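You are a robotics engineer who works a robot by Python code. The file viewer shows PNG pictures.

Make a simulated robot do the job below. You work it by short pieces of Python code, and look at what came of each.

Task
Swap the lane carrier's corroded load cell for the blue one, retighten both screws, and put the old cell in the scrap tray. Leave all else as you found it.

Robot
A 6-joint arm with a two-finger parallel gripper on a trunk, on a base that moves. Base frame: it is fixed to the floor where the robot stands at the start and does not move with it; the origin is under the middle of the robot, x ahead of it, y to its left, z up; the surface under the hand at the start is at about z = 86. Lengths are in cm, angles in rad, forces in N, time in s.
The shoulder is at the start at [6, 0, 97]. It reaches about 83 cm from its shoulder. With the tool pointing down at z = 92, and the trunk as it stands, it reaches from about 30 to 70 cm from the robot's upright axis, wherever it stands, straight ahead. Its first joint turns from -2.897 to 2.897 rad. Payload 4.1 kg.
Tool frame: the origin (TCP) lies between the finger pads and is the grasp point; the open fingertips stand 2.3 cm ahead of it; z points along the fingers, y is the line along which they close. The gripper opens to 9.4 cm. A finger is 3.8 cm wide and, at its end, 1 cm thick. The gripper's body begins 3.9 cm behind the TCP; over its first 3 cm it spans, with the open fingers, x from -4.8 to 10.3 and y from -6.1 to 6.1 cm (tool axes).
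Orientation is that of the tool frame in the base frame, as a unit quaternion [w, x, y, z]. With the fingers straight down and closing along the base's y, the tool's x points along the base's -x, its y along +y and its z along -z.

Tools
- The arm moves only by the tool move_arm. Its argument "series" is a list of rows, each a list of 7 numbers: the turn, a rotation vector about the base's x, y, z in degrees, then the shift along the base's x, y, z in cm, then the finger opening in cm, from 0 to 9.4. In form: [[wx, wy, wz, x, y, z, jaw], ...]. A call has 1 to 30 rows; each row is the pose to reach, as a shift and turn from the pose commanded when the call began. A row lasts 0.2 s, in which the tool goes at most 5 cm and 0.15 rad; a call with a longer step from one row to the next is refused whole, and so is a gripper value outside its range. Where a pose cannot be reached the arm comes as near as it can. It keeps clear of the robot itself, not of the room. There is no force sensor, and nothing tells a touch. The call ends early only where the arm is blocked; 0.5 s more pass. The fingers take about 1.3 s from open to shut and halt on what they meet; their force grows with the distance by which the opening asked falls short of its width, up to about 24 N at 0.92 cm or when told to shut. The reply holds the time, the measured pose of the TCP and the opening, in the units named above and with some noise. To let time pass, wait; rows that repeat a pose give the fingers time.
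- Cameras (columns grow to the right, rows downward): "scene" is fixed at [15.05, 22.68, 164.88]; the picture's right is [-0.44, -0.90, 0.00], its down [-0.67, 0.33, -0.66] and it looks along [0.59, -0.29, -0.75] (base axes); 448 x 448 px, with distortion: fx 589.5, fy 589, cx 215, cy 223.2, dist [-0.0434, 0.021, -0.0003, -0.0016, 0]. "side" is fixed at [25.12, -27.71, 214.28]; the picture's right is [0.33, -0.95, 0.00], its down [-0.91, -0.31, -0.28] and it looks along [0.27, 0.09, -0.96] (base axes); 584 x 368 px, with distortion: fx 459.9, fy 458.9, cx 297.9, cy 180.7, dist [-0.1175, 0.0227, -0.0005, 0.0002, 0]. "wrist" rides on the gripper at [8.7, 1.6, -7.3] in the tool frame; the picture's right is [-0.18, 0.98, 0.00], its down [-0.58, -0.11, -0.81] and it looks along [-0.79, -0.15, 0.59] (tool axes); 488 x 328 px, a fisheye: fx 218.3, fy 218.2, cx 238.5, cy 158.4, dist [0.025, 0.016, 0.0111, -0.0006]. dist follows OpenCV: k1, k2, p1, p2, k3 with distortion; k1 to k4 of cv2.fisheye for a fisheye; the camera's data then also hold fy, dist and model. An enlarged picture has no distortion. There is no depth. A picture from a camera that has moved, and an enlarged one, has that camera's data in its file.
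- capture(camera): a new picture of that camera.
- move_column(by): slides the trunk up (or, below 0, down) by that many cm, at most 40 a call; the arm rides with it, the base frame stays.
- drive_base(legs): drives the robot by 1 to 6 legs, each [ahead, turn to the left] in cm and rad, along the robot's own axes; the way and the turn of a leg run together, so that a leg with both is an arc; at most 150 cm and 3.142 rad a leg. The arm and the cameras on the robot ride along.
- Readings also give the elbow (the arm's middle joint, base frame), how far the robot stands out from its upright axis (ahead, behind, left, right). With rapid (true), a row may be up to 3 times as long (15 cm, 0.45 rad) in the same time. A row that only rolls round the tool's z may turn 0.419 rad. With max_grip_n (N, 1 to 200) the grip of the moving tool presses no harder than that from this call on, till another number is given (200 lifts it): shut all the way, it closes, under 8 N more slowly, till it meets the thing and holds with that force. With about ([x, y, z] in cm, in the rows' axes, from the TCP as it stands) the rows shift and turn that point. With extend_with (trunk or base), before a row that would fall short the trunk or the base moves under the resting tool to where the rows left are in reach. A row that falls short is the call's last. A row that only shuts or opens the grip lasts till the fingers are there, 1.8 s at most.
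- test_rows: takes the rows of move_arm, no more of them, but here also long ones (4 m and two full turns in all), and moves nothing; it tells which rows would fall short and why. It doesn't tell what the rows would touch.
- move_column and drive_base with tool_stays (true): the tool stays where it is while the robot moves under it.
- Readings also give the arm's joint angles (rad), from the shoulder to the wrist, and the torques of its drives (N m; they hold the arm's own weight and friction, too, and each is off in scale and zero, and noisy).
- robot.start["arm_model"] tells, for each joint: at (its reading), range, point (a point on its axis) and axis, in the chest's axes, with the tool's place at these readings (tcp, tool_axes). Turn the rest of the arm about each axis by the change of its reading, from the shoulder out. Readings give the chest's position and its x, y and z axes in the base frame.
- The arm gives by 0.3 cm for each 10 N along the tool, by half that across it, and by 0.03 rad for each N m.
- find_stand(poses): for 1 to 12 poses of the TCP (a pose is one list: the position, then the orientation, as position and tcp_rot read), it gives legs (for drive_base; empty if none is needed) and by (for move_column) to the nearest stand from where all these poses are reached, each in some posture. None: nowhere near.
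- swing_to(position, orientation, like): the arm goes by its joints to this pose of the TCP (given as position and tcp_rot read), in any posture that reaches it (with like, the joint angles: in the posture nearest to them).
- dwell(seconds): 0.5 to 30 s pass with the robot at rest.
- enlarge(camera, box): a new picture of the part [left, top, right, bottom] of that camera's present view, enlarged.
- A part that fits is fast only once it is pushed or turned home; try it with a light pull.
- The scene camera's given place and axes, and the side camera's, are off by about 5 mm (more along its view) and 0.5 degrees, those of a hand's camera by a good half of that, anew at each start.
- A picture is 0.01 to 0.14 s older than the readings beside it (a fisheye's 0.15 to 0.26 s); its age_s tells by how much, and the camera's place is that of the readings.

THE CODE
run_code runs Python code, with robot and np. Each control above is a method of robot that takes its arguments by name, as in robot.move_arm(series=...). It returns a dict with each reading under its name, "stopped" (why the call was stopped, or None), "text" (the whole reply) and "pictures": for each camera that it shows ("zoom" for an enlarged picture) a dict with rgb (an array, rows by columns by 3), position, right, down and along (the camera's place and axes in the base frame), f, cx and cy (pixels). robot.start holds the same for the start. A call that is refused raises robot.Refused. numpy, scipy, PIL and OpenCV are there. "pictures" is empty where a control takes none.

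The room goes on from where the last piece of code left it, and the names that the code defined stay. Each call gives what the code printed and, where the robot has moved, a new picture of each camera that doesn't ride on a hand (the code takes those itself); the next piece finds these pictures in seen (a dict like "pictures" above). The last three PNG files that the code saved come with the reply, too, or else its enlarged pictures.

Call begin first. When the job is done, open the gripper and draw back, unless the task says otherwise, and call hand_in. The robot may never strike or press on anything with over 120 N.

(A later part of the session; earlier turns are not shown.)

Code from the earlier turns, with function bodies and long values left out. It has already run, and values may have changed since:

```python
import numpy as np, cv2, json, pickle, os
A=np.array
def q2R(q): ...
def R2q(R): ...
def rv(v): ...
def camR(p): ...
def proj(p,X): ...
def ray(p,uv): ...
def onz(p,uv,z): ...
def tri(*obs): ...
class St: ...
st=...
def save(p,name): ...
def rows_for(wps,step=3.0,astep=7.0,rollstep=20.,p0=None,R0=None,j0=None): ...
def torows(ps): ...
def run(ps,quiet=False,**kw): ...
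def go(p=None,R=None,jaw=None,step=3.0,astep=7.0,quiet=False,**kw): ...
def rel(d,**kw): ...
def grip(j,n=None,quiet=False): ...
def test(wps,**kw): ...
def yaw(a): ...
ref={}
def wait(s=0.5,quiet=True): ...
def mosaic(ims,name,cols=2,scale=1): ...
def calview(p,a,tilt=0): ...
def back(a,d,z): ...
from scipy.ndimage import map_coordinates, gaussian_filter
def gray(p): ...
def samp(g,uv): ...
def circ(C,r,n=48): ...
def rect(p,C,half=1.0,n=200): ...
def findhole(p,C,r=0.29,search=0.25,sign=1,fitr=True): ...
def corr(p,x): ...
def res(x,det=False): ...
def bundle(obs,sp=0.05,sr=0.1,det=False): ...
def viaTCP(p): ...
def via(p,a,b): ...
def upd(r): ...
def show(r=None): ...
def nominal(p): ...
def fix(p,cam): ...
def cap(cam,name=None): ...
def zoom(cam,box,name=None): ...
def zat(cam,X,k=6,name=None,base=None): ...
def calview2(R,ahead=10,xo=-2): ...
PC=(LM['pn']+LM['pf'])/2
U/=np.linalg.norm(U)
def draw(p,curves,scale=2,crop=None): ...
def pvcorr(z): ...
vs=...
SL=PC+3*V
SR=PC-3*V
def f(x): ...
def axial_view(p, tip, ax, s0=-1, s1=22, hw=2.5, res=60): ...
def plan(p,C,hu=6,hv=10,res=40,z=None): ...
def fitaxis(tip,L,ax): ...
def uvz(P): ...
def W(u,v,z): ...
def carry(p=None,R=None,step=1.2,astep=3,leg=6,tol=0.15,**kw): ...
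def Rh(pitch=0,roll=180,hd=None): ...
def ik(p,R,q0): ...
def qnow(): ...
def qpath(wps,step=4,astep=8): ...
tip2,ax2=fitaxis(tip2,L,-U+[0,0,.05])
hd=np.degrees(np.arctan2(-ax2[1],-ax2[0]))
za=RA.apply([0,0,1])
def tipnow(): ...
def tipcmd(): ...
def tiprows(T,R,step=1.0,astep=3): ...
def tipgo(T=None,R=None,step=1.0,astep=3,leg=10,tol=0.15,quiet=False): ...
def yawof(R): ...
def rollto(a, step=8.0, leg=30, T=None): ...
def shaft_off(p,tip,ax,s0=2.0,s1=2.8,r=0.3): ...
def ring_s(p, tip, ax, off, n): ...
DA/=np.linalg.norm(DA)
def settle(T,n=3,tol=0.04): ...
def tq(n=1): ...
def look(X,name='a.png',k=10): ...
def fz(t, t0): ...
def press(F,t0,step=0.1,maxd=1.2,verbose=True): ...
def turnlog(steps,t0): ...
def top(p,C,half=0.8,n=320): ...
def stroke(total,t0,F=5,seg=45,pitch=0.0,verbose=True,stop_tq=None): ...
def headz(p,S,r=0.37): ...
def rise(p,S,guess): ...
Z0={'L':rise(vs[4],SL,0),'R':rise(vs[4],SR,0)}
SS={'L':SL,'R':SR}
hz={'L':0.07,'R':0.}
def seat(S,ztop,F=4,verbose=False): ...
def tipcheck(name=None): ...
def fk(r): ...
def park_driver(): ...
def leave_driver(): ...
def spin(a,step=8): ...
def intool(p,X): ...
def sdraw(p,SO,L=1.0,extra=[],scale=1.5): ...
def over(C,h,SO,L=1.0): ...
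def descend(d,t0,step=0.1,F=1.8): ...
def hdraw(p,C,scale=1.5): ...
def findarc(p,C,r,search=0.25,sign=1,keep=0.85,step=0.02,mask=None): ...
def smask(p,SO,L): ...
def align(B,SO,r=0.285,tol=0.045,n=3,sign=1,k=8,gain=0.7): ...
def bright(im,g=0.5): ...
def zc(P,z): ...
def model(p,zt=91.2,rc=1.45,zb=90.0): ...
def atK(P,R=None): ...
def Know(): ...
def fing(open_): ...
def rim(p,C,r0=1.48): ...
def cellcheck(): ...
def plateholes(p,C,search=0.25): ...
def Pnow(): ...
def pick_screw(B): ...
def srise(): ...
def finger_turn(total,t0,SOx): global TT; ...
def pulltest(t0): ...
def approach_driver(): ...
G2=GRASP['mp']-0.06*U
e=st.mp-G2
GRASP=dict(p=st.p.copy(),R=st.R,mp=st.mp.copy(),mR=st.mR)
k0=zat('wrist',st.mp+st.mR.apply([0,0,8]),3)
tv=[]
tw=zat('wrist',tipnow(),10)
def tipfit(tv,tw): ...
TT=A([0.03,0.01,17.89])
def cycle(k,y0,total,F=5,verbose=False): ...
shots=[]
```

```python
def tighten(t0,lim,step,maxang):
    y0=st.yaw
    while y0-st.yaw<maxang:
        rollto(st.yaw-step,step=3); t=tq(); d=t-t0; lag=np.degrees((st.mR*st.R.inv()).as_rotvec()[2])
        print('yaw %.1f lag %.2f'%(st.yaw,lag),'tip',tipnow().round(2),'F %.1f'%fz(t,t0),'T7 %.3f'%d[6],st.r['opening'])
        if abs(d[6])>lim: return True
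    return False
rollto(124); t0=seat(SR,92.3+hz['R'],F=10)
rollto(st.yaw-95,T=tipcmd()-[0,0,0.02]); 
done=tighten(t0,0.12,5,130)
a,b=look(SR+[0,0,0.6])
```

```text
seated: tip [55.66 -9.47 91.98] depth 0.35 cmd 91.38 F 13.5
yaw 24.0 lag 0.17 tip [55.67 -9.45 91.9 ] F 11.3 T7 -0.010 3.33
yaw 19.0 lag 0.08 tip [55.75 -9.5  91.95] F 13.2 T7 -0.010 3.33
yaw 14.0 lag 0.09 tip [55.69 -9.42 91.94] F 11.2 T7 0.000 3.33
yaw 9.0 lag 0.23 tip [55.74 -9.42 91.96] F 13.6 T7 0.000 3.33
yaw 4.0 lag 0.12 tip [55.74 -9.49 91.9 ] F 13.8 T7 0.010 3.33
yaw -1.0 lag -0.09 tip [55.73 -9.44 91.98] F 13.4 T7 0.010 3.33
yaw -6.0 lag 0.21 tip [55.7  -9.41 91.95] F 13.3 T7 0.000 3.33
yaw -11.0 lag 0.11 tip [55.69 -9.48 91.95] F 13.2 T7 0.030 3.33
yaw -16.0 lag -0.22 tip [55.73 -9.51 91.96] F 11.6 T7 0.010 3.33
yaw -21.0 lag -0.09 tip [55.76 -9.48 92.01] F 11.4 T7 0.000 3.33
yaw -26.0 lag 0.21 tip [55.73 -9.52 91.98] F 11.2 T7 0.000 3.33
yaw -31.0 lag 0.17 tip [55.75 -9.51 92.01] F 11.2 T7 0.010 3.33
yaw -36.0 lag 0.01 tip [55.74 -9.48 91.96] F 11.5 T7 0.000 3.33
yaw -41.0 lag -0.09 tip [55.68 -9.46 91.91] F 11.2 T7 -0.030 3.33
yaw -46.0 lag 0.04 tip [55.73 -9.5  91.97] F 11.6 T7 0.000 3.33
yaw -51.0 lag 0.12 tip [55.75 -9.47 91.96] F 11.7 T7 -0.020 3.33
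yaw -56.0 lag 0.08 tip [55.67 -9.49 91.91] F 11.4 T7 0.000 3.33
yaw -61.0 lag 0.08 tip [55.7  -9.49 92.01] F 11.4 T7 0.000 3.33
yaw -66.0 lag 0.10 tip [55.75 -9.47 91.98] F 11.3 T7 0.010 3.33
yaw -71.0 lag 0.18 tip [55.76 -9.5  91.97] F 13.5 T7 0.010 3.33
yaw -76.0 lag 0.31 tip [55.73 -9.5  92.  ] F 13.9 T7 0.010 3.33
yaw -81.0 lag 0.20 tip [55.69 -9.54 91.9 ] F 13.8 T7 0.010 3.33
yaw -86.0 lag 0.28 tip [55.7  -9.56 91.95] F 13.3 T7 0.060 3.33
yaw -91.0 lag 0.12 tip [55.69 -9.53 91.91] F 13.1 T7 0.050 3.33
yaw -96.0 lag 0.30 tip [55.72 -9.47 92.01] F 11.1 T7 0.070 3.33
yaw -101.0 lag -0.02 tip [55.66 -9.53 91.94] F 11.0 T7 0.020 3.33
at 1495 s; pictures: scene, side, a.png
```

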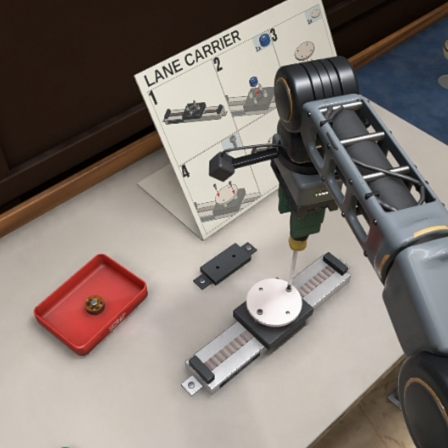

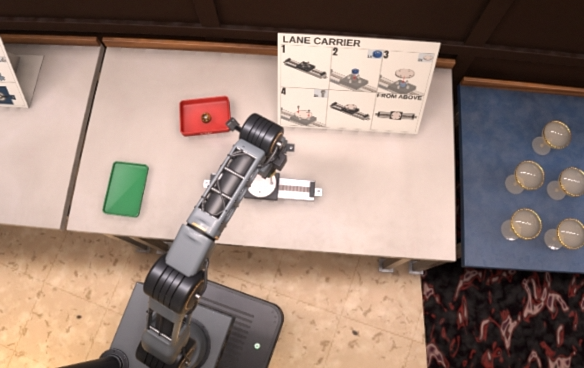

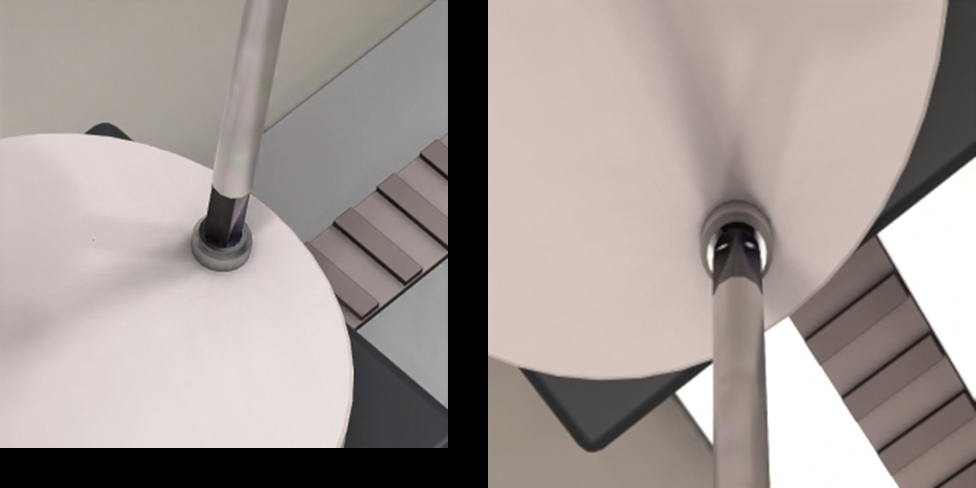

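```python
done=tighten(t0,0.15,3,45)
a,b=look(SR+[0,0,0.6])
```

```text
yaw -104.0 lag 0.29 tip [55.7  -9.54 91.91] F 11.0 T7 0.030 3.33
yaw -107.0 lag 0.14 tip [55.73 -9.47 92.01] F 13.4 T7 0.070 3.33
yaw -110.0 lag -0.07 tip [55.7  -9.47 91.99] F 13.2 T7 0.030 3.33
yaw -113.0 lag 0.07 tip [55.69 -9.48 91.91] F 13.1 T7 0.060 3.33
yaw -116.0 lag 0.31 tip [55.67 -9.47 91.89] F 13.0 T7 0.080 3.33
yaw -119.0 lag 0.39 tip [55.71 -9.47 91.99] F 13.1 T7 0.040 3.33
yaw -122.0 lag 0.01 tip [55.69 -9.5  91.92] F 12.9 T7 0.070 3.33
yaw -125.0 lag 0.20 tip [55.67 -9.47 91.88] F 13.0 T7 0.050 3.33
yaw -128.0 lag 0.11 tip [55.7  -9.51 91.99] F 13.3 T7 0.050 3.33
yaw -131.0 lag 0.01 tip [55.65 -9.47 91.91] F 10.9 T7 0.060 3.33
yaw -134.0 lag 0.27 tip [55.68 -9.57 91.91] F 13.2 T7 0.060 3.33
yaw -137.0 lag 0.52 tip [55.71 -9.41 91.91] F 11.0 T7 0.040 3.33
yaw -140.0 lag 0.25 tip [55.67 -9.5  91.98] F 11.2 T7 0.050 3.33
yaw -143.0 lag 0.38 tip [55.7  -9.41 91.94] F 11.1 T7 0.040 3.33
yaw -146.0 lag 0.41 tip [55.71 -9.52 91.98] F 11.3 T7 0.080 3.33
at 1511 s; pictures: scene, side, a.png
```

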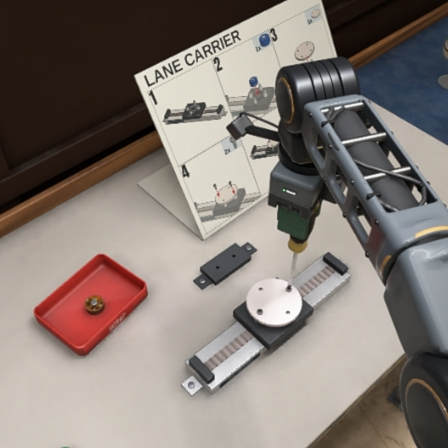

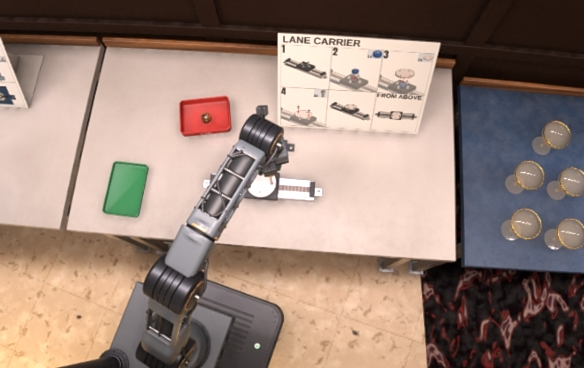

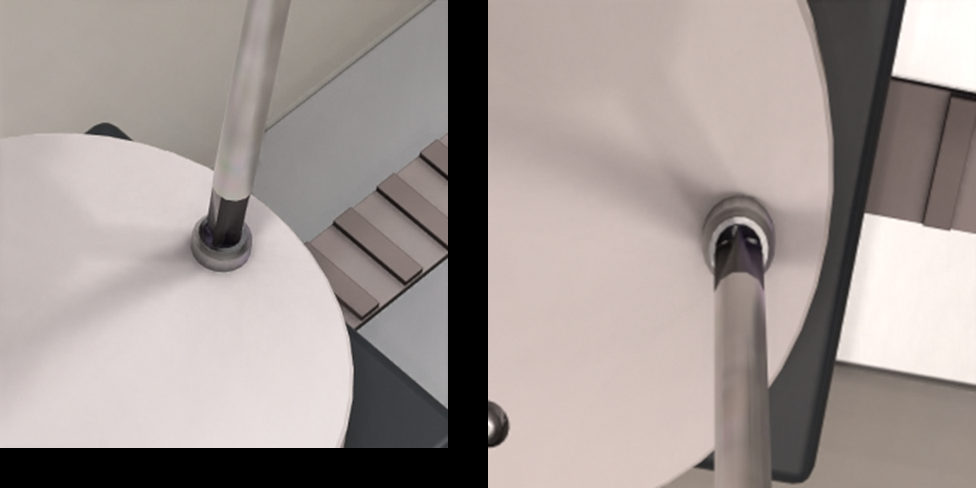

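```python
def seg(t1,t2): print([(l['t'],round(-np.degrees(l['joint angles'][6]+l['joint angles'][0]),1),l['joint torques'][6]) for l in st.log if t1<=l['t']<=t2])
seg(254,263); print(); seg(465,475); print(); seg(1482,1512)
rel([0,0,2.4],step=0.6,quiet=True); wait()
p=zat('scene',SR+[0,0,0.8],10); print('rise',rise(p,SR,0)-Z0['R']); w=zat('wrist',SR+[0,0,.4],12)
mosaic([top(p,SR+[0,0,.4]),top(vs[4],SR+[0,0,.4]),top(w,SR+[0,0,.2])],'a.png',cols=3,scale=1.4)
```

```text
[(254.4, np.float64(-157.4), -0.14), (254.9, np.float64(-157.4), -0.13), (255.5, np.float64(-154.3), -0.14), (256.0, np.float64(-154.3), -0.18), (256.6, np.float64(-151.6), -0.14), (257.1, np.float64(-151.5), -0.16), (257.6, np.float64(-148.7), -0.21), (258.1, np.float64(-148.5), -0.16), (258.7, np.float64(-145.7), -0.21), (259.2, np.float64(-145.7), -0.16), (259.9, np.float64(-142.7), -0.11), (260.4, np.float64(-142.7), -0.17), (261.0, np.float64(-139.6), -0.2), (261.5, np.float64(-139.5), -0.16), (262.1, np.float64(-136.8), -0.22), (262.6, np.float64(-136.7), -0.16)]

[(465.2, np.float64(-156.1), -0.07), (465.7, np.float64(-156.1), -0.14), (466.4, np.float64(-155.1), -0.2), (466.9, np.float64(-155.0), -0.14), (467.3, np.float64(-153.6), -0.19), (467.8, np.float64(-153.5), -0.17), (468.3, np.float64(-152.1), -0.2), (468.8, np.float64(-152.1), -0.15), (469.3, np.float64(-150.6), -0.19), (469.8, np.float64(-150.6), -0.1), (470.2, np.float64(-149.1), -0.19), (470.7, np.float64(-149.0), -0.16), (471.2, np.float64(-147.7), -0.19), (471.7, np.float64(-147.6), -0.15), (472.1, np.float64(-146.3), -0.19), (472.6, np.float64(-146.2), -0.14), (473.2, np.float64(-144.6), -0.2), (473.7, np.float64(-144.5), -0.14)]

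[(1482.1, np.float64(-50.9), -0.15), (1482.6, np.float64(-50.9), -0.16), (1483.6, np.float64(-55.8), -0.16), (1484.1, np.float64(-55.9), -0.14), (1484.8, np.float64(-60.8), -0.08), (1485.3, np.float64(-60.9), -0.14), (1486.1, np.float64(-65.9), -0.12), (1486.6, np.float64(-65.9), -0.13), (1487.4, np.float64(-70.8), -0.11), (1487.9, np.float64(-70.8), -0.13), (1488.5, np.float64(-75.7), -0.05), (1489.0, np.float64(-75.7), -0.13), (1489.7, np.float64(-80.7), -0.04), (1490.2, np.float64(-80.8), -0.13), (1490.9, np.float64(-85.5), -0.08), (1491.4, np.float64(-85.7), -0.08), (1492.2, np.float64(-90.8), -0.04), (1492.7, np.float64(-90.9), -0.09), (1493.3, np.float64(-95.6), -0.08), (1493.8, np.float64(-95.7), -0.07), (1494.7, np.float64(-101.0), -0.03), (1495.2, np.float64(-101.0), -0.12), (1495.7, np.float64(-103.5), -0.06), (1496.2, np.float64(-103.7), -0.11), (1496.9, np.float64(-106.7), -0.02), (1497.4, np.float64(-106.9), -0.07), (1497.9, np.float64(-110.0), -0.03), (1498.4, np.float64(-110.1), -0.11), (1499.1, np.float64(-112.8), -0.04), (1499.6, np.float64(-112.9), -0.08), (1500.1, np.float64(-115.6), 0.01), (1500.6, np.float64(-115.7), -0.06), (1501.1, np.float64(-118.5), 0.01), (1501.6, np.float64(-118.6), -0.1), (1502.3, np.float64(-121.8), 0.0), (1502.8, np.float64(-122.0), -0.07), (1503.5, np.float64(-124.7), -0.04), (1504.0, np.float64(-124.8), -0.09), (1504.4, np.float64(-127.5), 0.0), (1504.9, np.float64(-127.9), -0.09), (1505.6, np.float64(-130.8), -0.02), (1506.1, np.float64(-131.0), -0.08), (1506.6, np.float64(-133.3), 0.0), (1507.1, np.float64(-133.7), -0.08), (1507.6, np.float64(-136.3), -0.01), (1508.1, np.float64(-136.5), -0.1), (1508.7, np.float64(-139.5), 0.01), (1509.2, np.float64(-139.7), -0.09), (1509.6, np.float64(-142.5), -0.01), (1510.1, np.float64(-142.6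), -0.1), (1510.7, np.float64(-145.5), -0.02), (1511.2, np.float64(-145.6), -0.06)]
rise -0.01200000000000001
at 1513 s; pictures: scene, side, a.png
```

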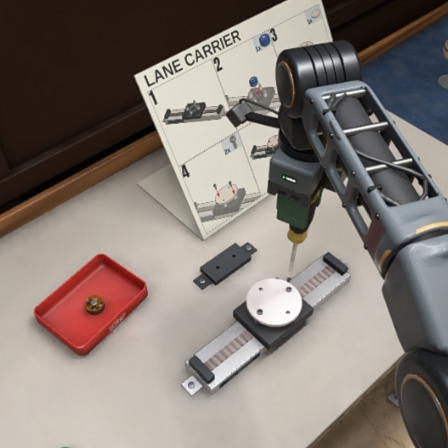

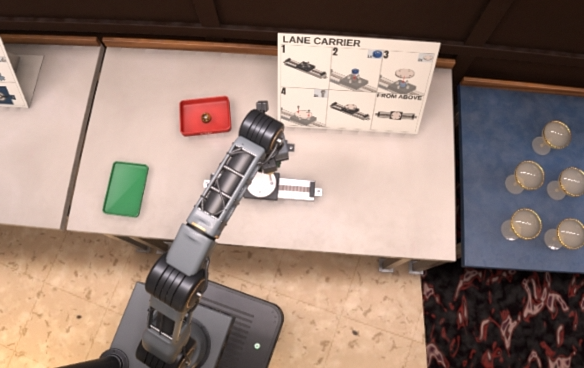

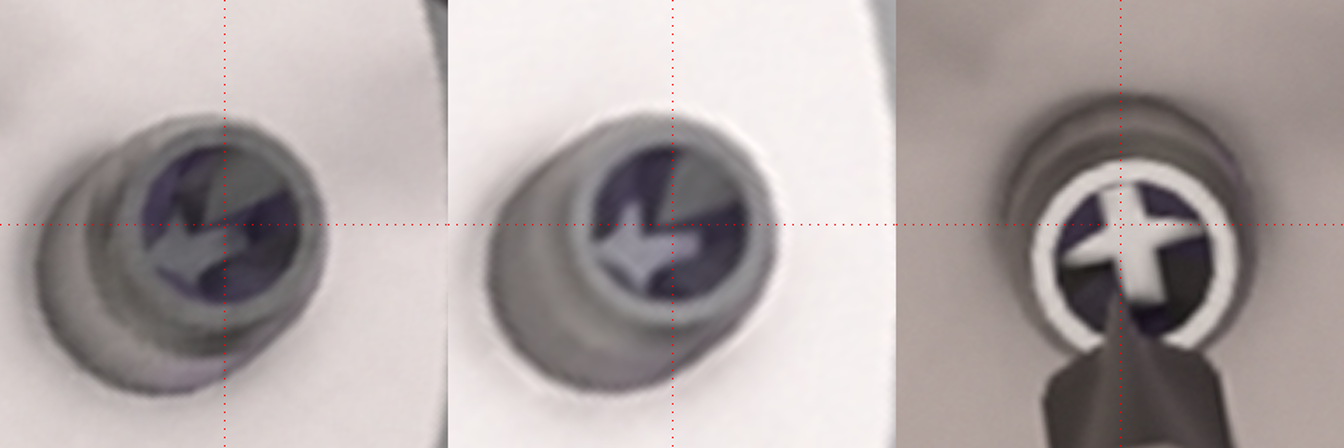

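```python
def rise_avg(k,g=0,n=3):
    o=[]
    for i in range(n):
        p=zat('scene',SS[k]+[0,0,0.8]+0.013*i*U,10); z,prof=headz(p,SS[k]); d=gaussian_filter(np.gradient(prof),3); m=(np.abs(z-0.4-g)<0.16); j=np.where(m)[0][np.argmax(d[m])]
        o.append(z[j]+0.004*0.5*(d[j-1]-d[j+1])/(d[j-1]-2*d[j]+d[j+1])-Z0[k])
    return np.round(o,4)
print('now',rise_avg('R'))
hz['R']=0.0
rollto(-142); t0=seat(SR,92.3,F=6)
for i in range(10):
    rollto(st.yaw+(3 if i<5 else 16),step=4); tm=st.r['joint torques'][6]; t=tq(); print('yaw %.0f'%st.yaw,'T7 %.2f moving %.2f'%(t[6]-t0[6],tm-t0[6]),'F %.1f'%fz(t,t0))
rel([0,0,2.4],step=0.6,quiet=True); wait(); print('after',rise_avg('R'))
w=zat('wrist',SR+[0,0,.4],12); mosaic([top(w,SR+[0,0,.2])],'a.png',cols=1)
```

```text
now [-0.01  -0.008 -0.009]
seated: tip [55.84 -9.36 92.16] depth 0.14 cmd 91.85 F 7.7
yaw -139 T7 -0.01 moving -0.03 F 7.6
yaw -136 T7 -0.00 moving -0.02 F 7.7
yaw -133 T7 0.01 moving -0.01 F 7.4
yaw -130 T7 -0.00 moving -0.06 F 3.8
yaw -127 T7 0.01 moving -0.04 F 4.0
yaw -111 T7 0.01 moving 0.03 F 3.7
yaw -95 T7 0.01 moving 0.04 F 4.1
yaw -79 T7 -0.00 moving -0.00 F 4.0
yaw -63 T7 0.01 moving -0.02 F 4.1
yaw -47 T7 0.04 moving -0.02 F 1.1
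after [-0.01  -0.008 -0.009]
at 1534 s; pictures: scene, side, a.png
```

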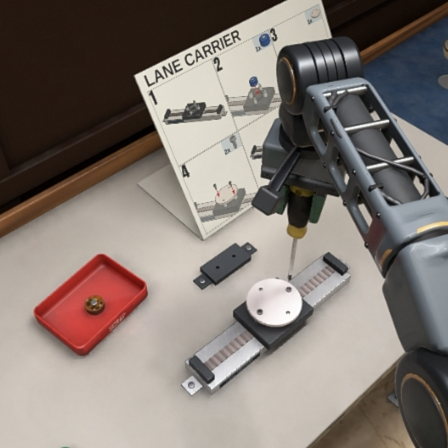

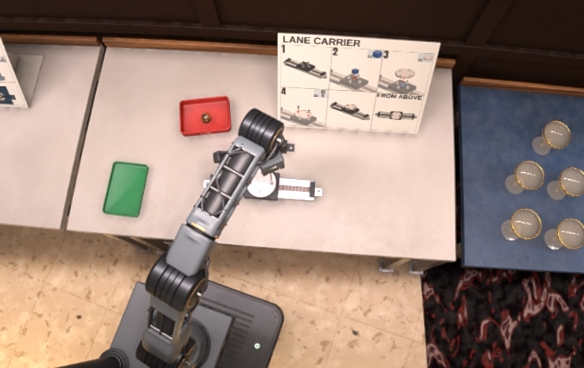

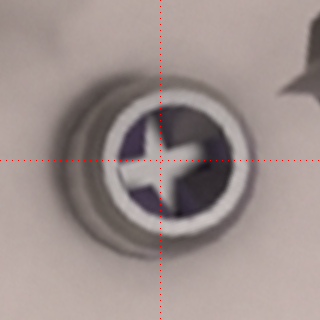

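```python
tipgo([PC[0],PC[1],94.2],quiet=True); tipgo([PC[0],PC[1],93.6],quiet=True)
tv=[]
for a in (-30,15,60,105,150):
    rollto(a); wait(); tv.append(zat('scene',tipnow()+[0,0,1.2],8)); show()
tw=zat('wrist',tipnow(),10)
sol,rg=tipfit(tv,tw)
k2=zat('wrist',st.mp+st.mR.apply([0,0,8]),3)
mosaic([axial_view(p,p['tp']+p['tR'].apply(TT),p['tR'].apply(DA),-1,4,0.6,150) for p in tv+[tw]],'a.png',cols=2); mosaic([k0,k2],'b.png')
```

```text
t 1537.5 fk [ 55.02  -6.53 111.57] err [0.13 0.05 0.08] rerr [ 0.09 -0.21 -0.19] open 3.33 stop None | tq [-1.25, -15.63, -0.76, -8.11, -0.02, 0.14, -0.11]
t 1539.6 fk [ 55.05  -6.52 111.51] err [0.16 0.04 0.02] rerr [ 0.17  0.01 -0.21] open 3.33 stop None | tq [-1.25, -15.64, -0.75, -7.98, -0.05, 0.15, -0.11]
t 1541.6 fk [ 55.01  -6.52 111.62] err [0.12 0.03 0.13] rerr [ 0.19  0.18 -0.18] open 3.33 stop None | tq [-1.2, -15.74, -0.81, -7.93, -0.06, 0.13, -0.11]
t 1543.8 fk [ 55.05  -6.48 111.47] err [ 0.18  0.05 -0.02] rerr [-0.01 -0.09 -0.09] open 3.33 stop None | tq [-1.24, -15.81, -0.85, -8.09, -0.07, 0.15, -0.1]
t 1545.8 fk [ 54.96  -6.47 111.5 ] err [0.12 0.07 0.01] rerr [ 0.    0.03 -0.12] open 3.33 stop None | tq [-1.18, -15.62, -0.82, -8.02, -0.07, 0.11, -0.09]
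[-0.028 -0.011 -0.007] res [-0.004  0.019 -0.021  0.011 -0.006 -0.008] ring [1.575 1.695 1.685 1.615 1.705 1.685]
at 1546 s; pictures: scene, side, a.png, b.png
```

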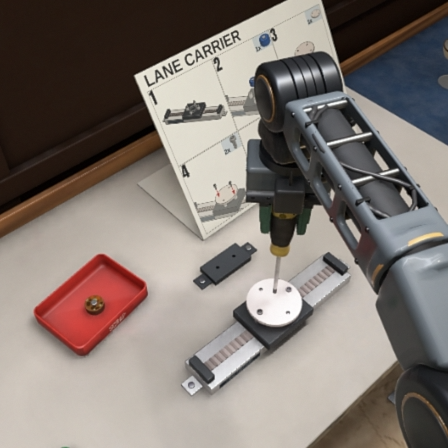

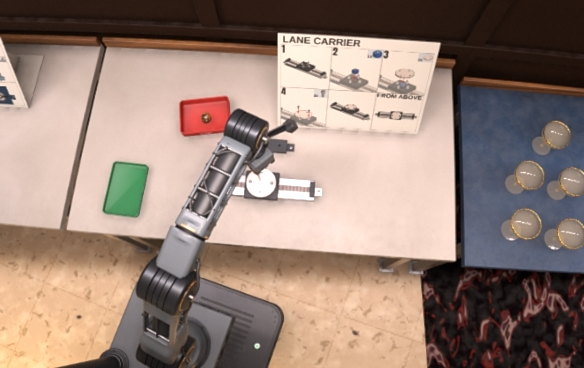

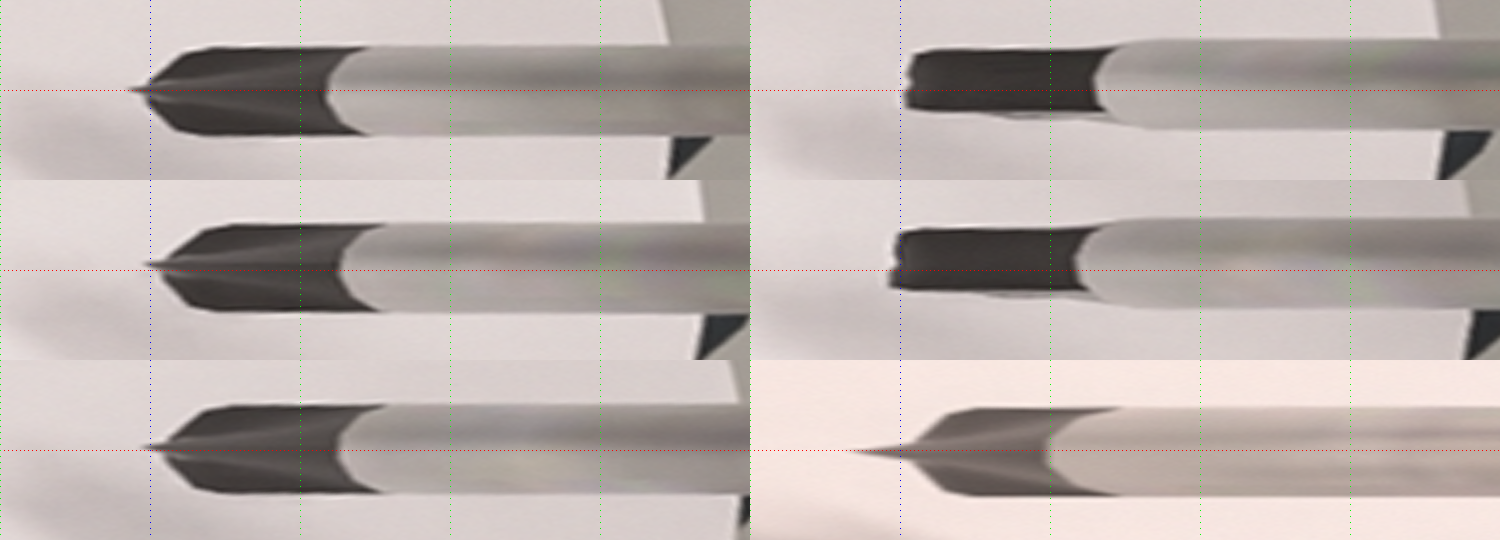

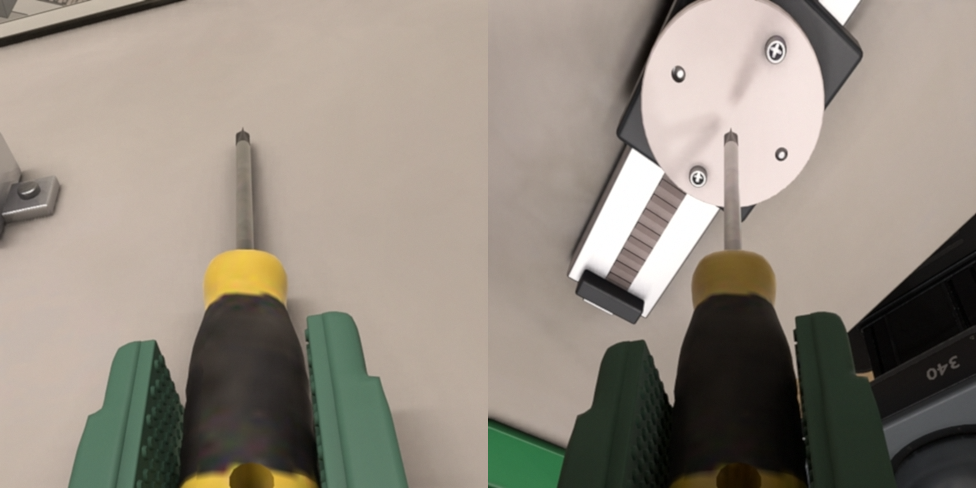

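```python
st.p=st.p+A([0.14,0.05,0.04]); TT=A([0.01,0.0,17.83])
def seat(S,ztop,F=4,verbose=False):
    T=A([S[0],S[1],ztop+0.3]); tipgo(T,step=0.5,quiet=True)
    for i in range(2):
        wait(); e=tipnow()-T; e[2]=0
        if np.linalg.norm(e)<0.09: break
        rel(-0.6*e,quiet=True)
    t0=tq(2); rel([0,0,-0.45],step=0.2,quiet=True); f=press(F,t0,verbose=verbose,maxd=1.0)
    print('seated: tip off',(tipnow()-S)[:2].round(2),'depth %.2f'%(ztop-tipnow()[2]),'F %.1f'%f); return t0
tipgo([SR[0],SR[1],94.0],quiet=True)
rollto(-143); t0=seat(SR,92.29,F=6)
a,b=look(SR+[0,0,0.6])
```

```text
seated: tip off [ 0.04 -0.05] depth 0.27 F 7.5
at 1563 s; pictures: scene, side, a.png
```

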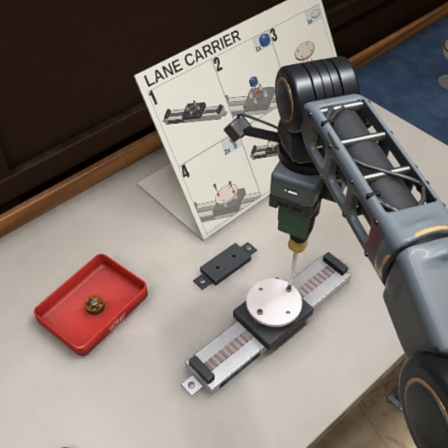

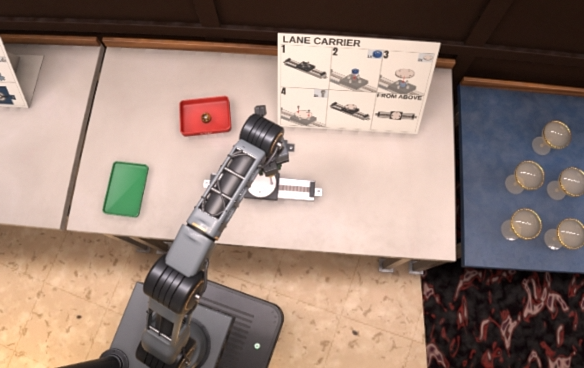

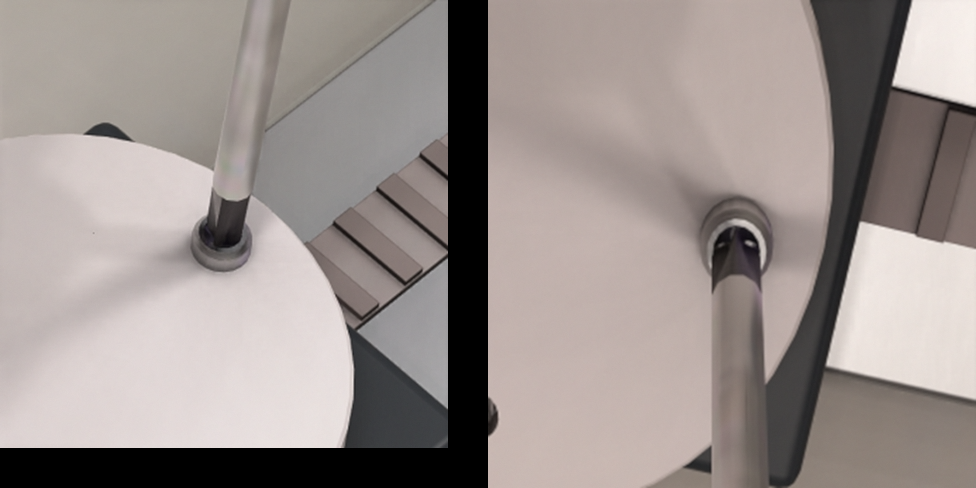

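```python
def steplog(steps,t0,lim=0.25):
    for d in steps:
        rollto(st.yaw+d,step=4); tm=st.r['joint torques'][6]; t=tq(); print('yaw %.0f'%st.yaw,'T7 %.2f moving %.2f'%(t[6]-t0[6],tm-t0[6]),'F %.1f'%fz(t,t0),'z %.2f'%tipnow()[2])
        if abs(t[6]-t0[6])>lim: print('limit'); return
def liftlook(k):
    rel([0,0,2.4],step=0.6,quiet=True); wait(); print('rise',rise_avg(k)); w=zat('wrist',SS[k]+[0,0,.4],12); return top(w,SS[k]+[0,0,.2])
steplog([3]*5+[10]*4,t0); ims=[liftlook('R')]
rollto(st.yaw-5); t0=seat(SR,92.29,F=6); steplog([5]+[10]*5,t0); ims.append(liftlook('R'))
mosaic(ims,'a.png',scale=1.3)
```

```text
yaw -140 T7 -0.01 moving -0.04 F 7.4 z 91.99
yaw -137 T7 -0.01 moving -0.06 F 7.5 z 92.02
yaw -134 T7 -0.03 moving -0.07 F 7.5 z 92.05
yaw -131 T7 -0.03 moving -0.06 F 9.5 z 91.96
yaw -128 T7 -0.03 moving -0.11 F 9.5 z 91.96
yaw -118 T7 -0.05 moving -0.10 F 7.6 z 92.02
yaw -108 T7 -0.03 moving -0.08 F 9.4 z 91.96
yaw -98 T7 -0.04 moving -0.04 F 7.5 z 91.95
yaw -88 T7 -0.01 moving -0.07 F 8.2 z 91.97
rise [-0.007 -0.005 -0.005]
seated: tip off [-0.   -0.03] depth 0.29 F 6.1
yaw -88 T7 -0.03 moving -0.05 F 5.5 z 92.01
yaw -78 T7 -0.04 moving -0.09 F 5.5 z 92.01
yaw -68 T7 -0.03 moving -0.06 F 7.4 z 91.99
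yaw -58 T7 -0.03 moving -0.06 F 8.0 z 92.02
yaw -48 T7 -0.04 moving -0.05 F 5.3 z 92.05
yaw -38 T7 -0.01 moving -0.06 F 6.0 z 91.93
rise [-0.003  0.001  0.001]
at 1595 s; pictures: scene, side, a.png
```

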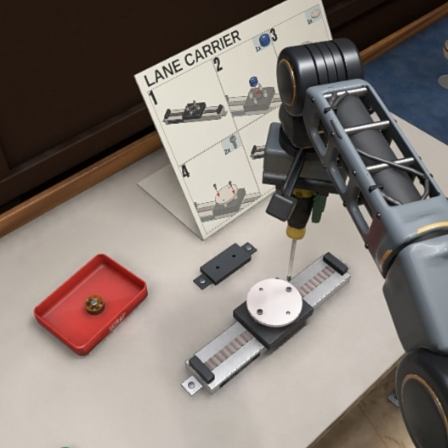

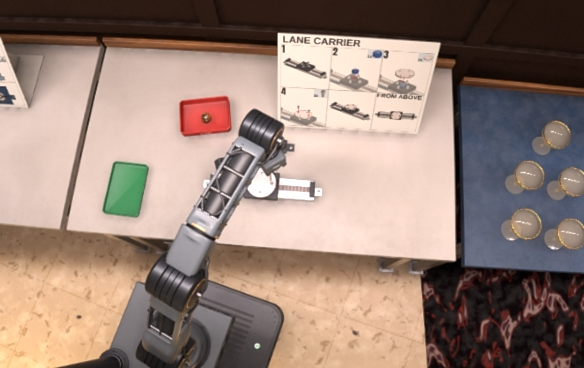

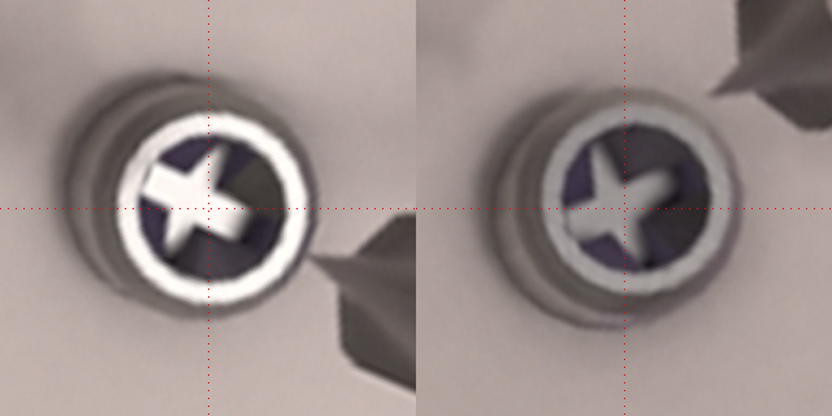

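```python
rollto(-43); t0=seat(SR,92.3,F=9)
steplog([-5]+[-8]*11,t0,lim=0.2)
rollto(st.yaw+4,step=4)
ims=[liftlook('R')]; mosaic(ims,'a.png',cols=1)
```

```text
seated: tip off [ 0.06 -0.04] depth 0.29 F 9.9
yaw -48 T7 0.03 moving 0.01 F 7.8 z 92.00
yaw -56 T7 0.02 moving 0.05 F 7.7 z 92.03
yaw -64 T7 0.02 moving 0.05 F 7.4 z 92.05
yaw -72 T7 0.00 moving 0.05 F 7.7 z 92.06
yaw -80 T7 0.01 moving 0.06 F 7.5 z 92.05
yaw -88 T7 0.05 moving 0.09 F 8.3 z 92.06
yaw -96 T7 0.04 moving 0.09 F 8.0 z 91.96
yaw -104 T7 0.03 moving 0.11 F 7.3 z 92.05
yaw -112 T7 0.04 moving 0.12 F 9.9 z 91.97
yaw -120 T7 0.04 moving 0.13 F 7.4 z 92.00
yaw -128 T7 0.05 moving 0.13 F 10.2 z 92.04
yaw -136 T7 0.09 moving 0.15 F 7.9 z 91.96
rise [-0.013 -0.012 -0.012]
at 1621 s; pictures: scene, side, a.png
```

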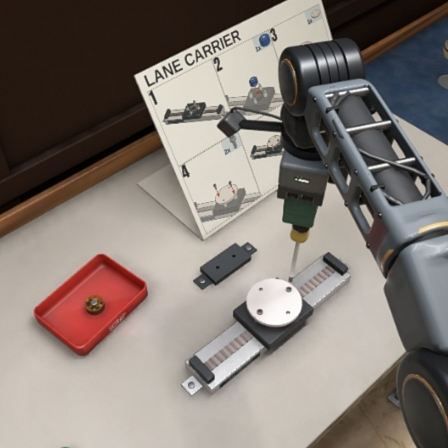

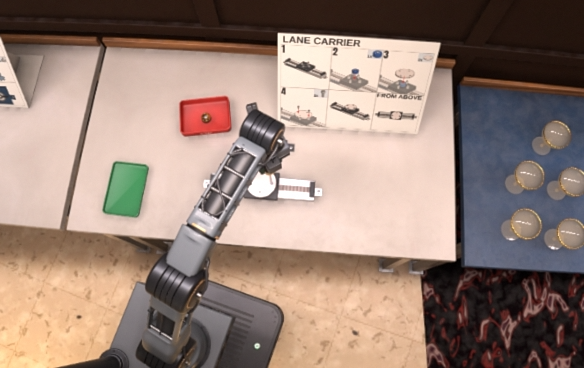

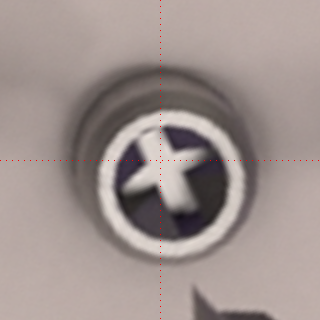

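```python
tipgo([SR[0],SR[1],94.2],quiet=True); tipgo([SL[0],SL[1],94.2],quiet=True)
rollto(137); t0=seat(SL,92.33,F=9)
assert 92.33-tipnow()[2]>0.22
rollto(st.yaw-165,T=tipcmd()-[0,0,0.035])
steplog([-8]*15,t0,lim=0.13)
a,b=look(SL+[0,0,0.6])
```

```text
seated: tip off [0.07 0.01] depth 0.26 F 9.9
yaw -36 T7 0.03 moving 0.07 F 9.6 z 91.97
yaw -44 T7 0.04 moving 0.08 F 7.5 z 91.99
yaw -52 T7 0.04 moving 0.06 F 8.0 z 91.97
yaw -60 T7 0.07 moving 0.08 F 7.9 z 92.06
yaw -68 T7 0.05 moving 0.11 F 7.6 z 92.04
yaw -76 T7 0.08 moving 0.14 F 7.9 z 92.04
yaw -84 T7 0.08 moving 0.07 F 7.7 z 92.00
yaw -92 T7 0.07 moving 0.15 F 7.8 z 92.06
yaw -100 T7 0.05 moving 0.10 F 9.7 z 92.00
yaw -108 T7 0.11 moving 0.17 F 9.9 z 91.97
yaw -116 T7 0.08 moving 0.16 F 7.9 z 91.99
yaw -124 T7 0.04 moving 0.22 F 7.6 z 92.06
yaw -132 T7 0.08 moving 0.17 F 7.4 z 91.97
yaw -140 T7 0.13 moving 0.22 F 9.8 z 92.07
yaw -148 T7 0.06 moving 0.20 F 7.7 z 91.99
at 1663 s; pictures: scene, side, a.png
```

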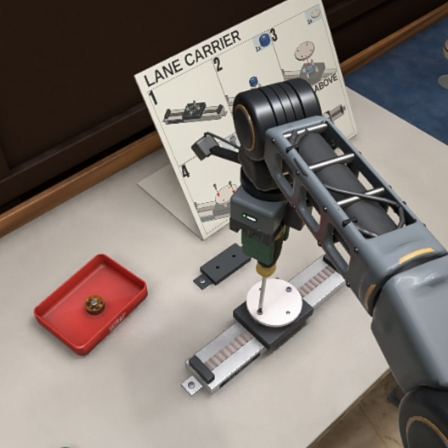

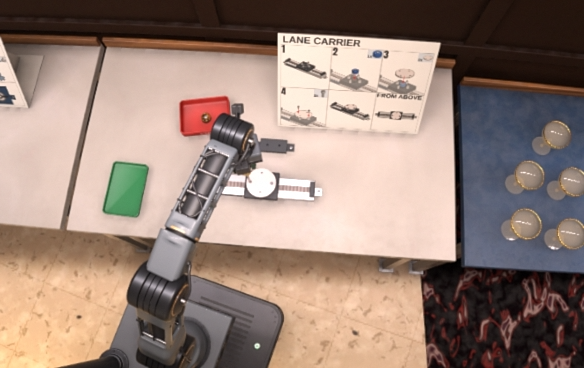

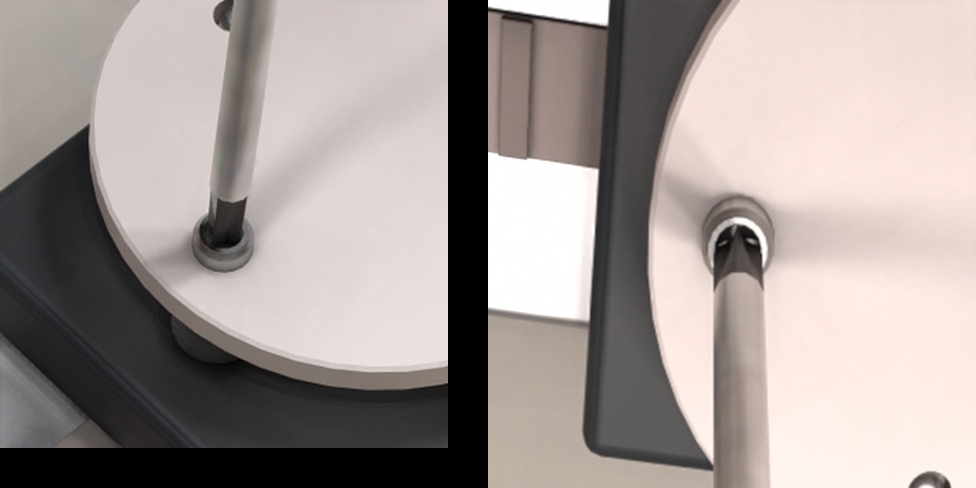

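```python
rollto(st.yaw+4,step=4); ims=[liftlook('L')]
tipgo([SL[0],SL[1],94.2],quiet=True); tipgo([SR[0],SR[1],94.2],quiet=True)
rollto(-131+90); t0=seat(SR,92.29,F=9)
assert 92.29-tipnow()[2]>0.2
steplog([-5,-6,-6,-6,-6],t0,lim=0.13)
rollto(st.yaw+4,step=4); ims.append(liftlook('R')); mosaic(ims,'a.png')
```

```text
rise [-0.015 -0.015 -0.017]
seated: tip off [ 0.   -0.01] depth 0.32 F 10.5
yaw -46 T7 0.04 moving 0.09 F 12.4 z 91.98
yaw -52 T7 0.13 moving 0.18 F 11.7 z 92.01
yaw -58 T7 0.13 moving 0.16 F 12.3 z 92.05
yaw -64 T7 0.09 moving 0.18 F 11.8 z 91.95
yaw -70 T7 0.10 moving 0.19 F 12.1 z 91.98
rise [-0.013 -0.012 -0.011]
at 1688 s; pictures: scene, side, a.png
```

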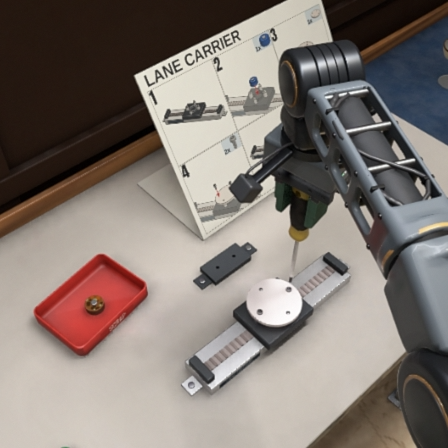

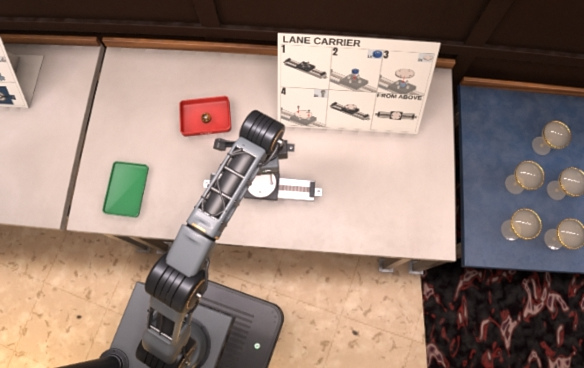

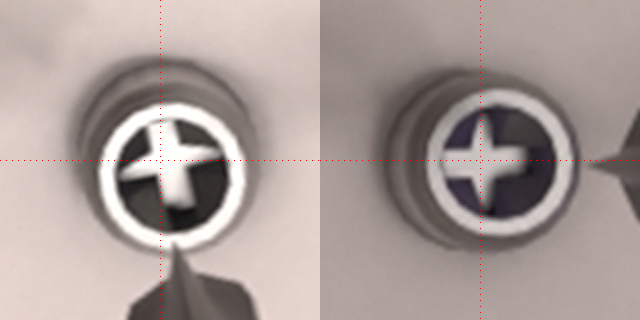

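```python
park_driver()
a=zat('wrist',st.mp+st.mR.apply([0,0,8]),3); b=zat('side',W(8,0,87),4)
n1=zoom('scene',[237,265,312,340])
mosaic([a,b,ref['scene_plate'],n1],'a.png',cols=2)
print([ (k,rise(n1,SS[k],0)-Z0[k]) for k in 'LR'])
```

```text
t 1704.9 fk [ 45.47 -35.53  88.77] err [ 0.01 -0.1  -0.06] rerr [-0.26  0.07 -0.2 ] open 3.3 stop None | tq [-1.22, -17.75, -0.84, -6.04, 0.51, 1.28, -0.11]
t 1706.3 fk [ 45.55 -35.46  88.48] err [ 0.08 -0.03  0.05] rerr [-0.32  0.1  -0.1 ] open 3.3 stop None | tq [-1.14, -17.88, -0.78, -5.62, 0.57, 1.4, -0.14]
t 1707.2 fk [ 45.55 -35.46  88.18] err [ 0.08 -0.03 -0.05] rerr [-0.24  0.2  -0.08] open 3.3 stop None | tq [-1.22, -17.96, -0.64, -5.57, 0.57, 1.4, -0.16]
t 1708.2 fk [ 45.56 -35.48  88.15] err [ 0.1  -0.05  0.03] rerr [-0.25 -0.1  -0.13] open 3.3 stop None | tq [-1.2, -16.64, -0.81, -5.18, 0.46, 1.02, -0.16]
[('L', np.float64(-0.01200000000000001)), ('R', np.float64(-0.01200000000000001))]
at 1708 s; pictures: scene, side, a.png
```

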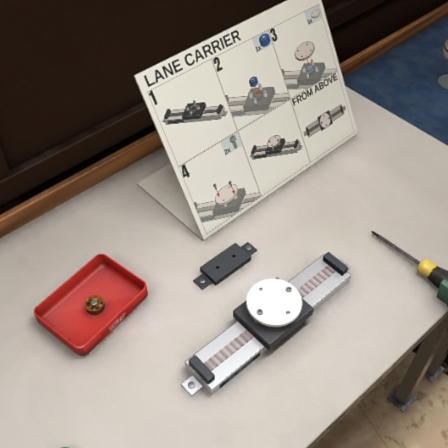

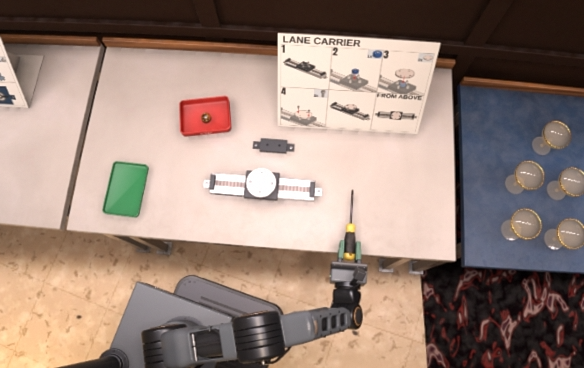

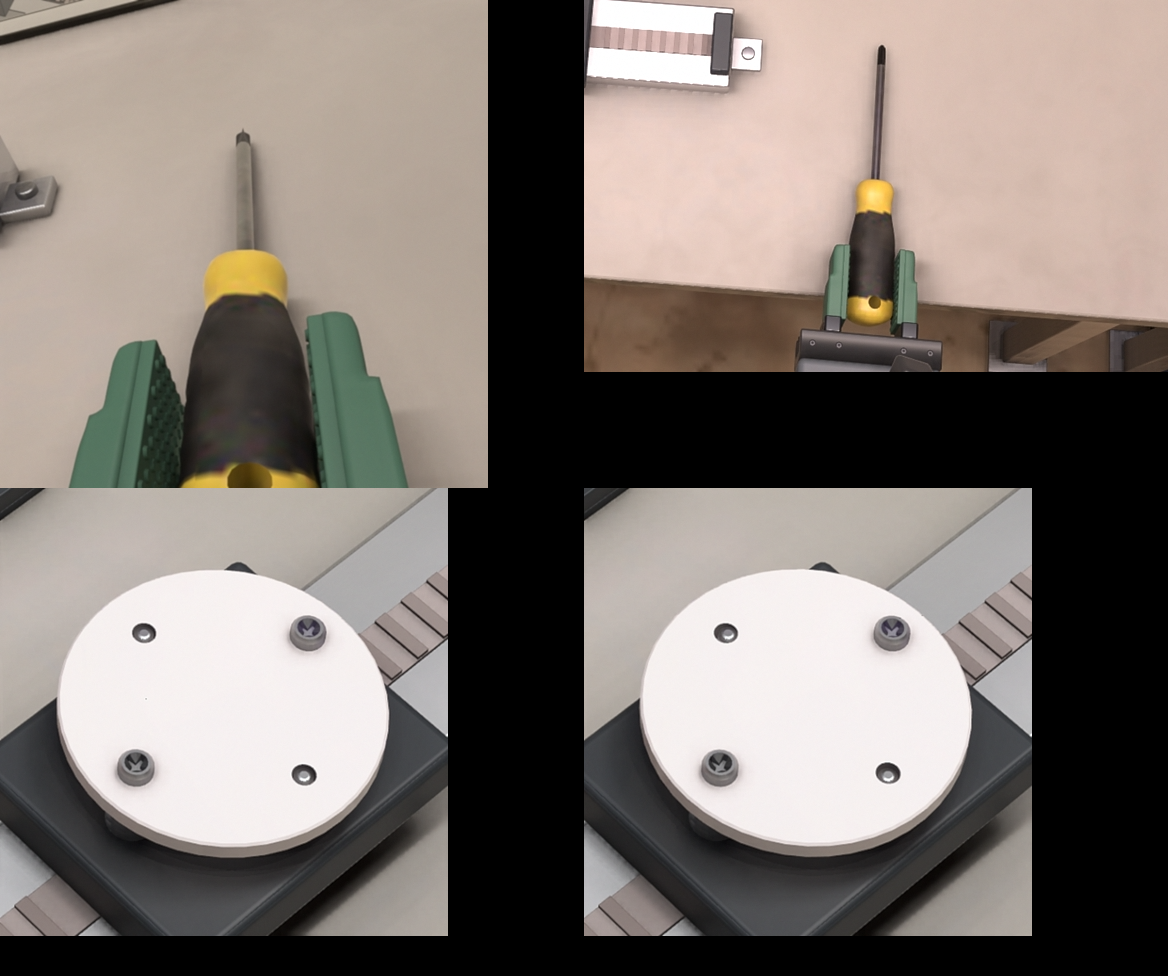

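```python
rel([0,0,0.03],quiet=True)
pk=leave_driver(); spin(hd)
GP=tip2+15.6*ax2
go(zc(GP,97),jaw=5.6,quiet=True); go(zc(GP,90.6),step=1.5,quiet=True); wait(quiet=False)
w=zat('wrist',GP,2.5)
mosaic([axial_view(p,tip2,ax2,s1=24) for p in (pk,w)],'a.png',cols=1,scale=0.9)
```

```text
t 1709.7 fk [ 45.56 -35.47  88.16] err [ 0.09 -0.04  0.01] rerr [-0.23 -0.14 -0.1 ] open 5.61 stop None | tq [-1.23, -17.54, -0.77, -5.37, 0.5, 1.22, -0.14]
t 1726.2 fk [ 47.56 -34.95  90.67] err [-0.05 -0.06  0.07] rerr [0.25 0.05 0.3 ] open 5.62 stop None | tq [-1.24, -18.47, -0.59, -7.59, -0.06, 0.14, -0.14]
at 1726 s; pictures: scene, side, a.png
```

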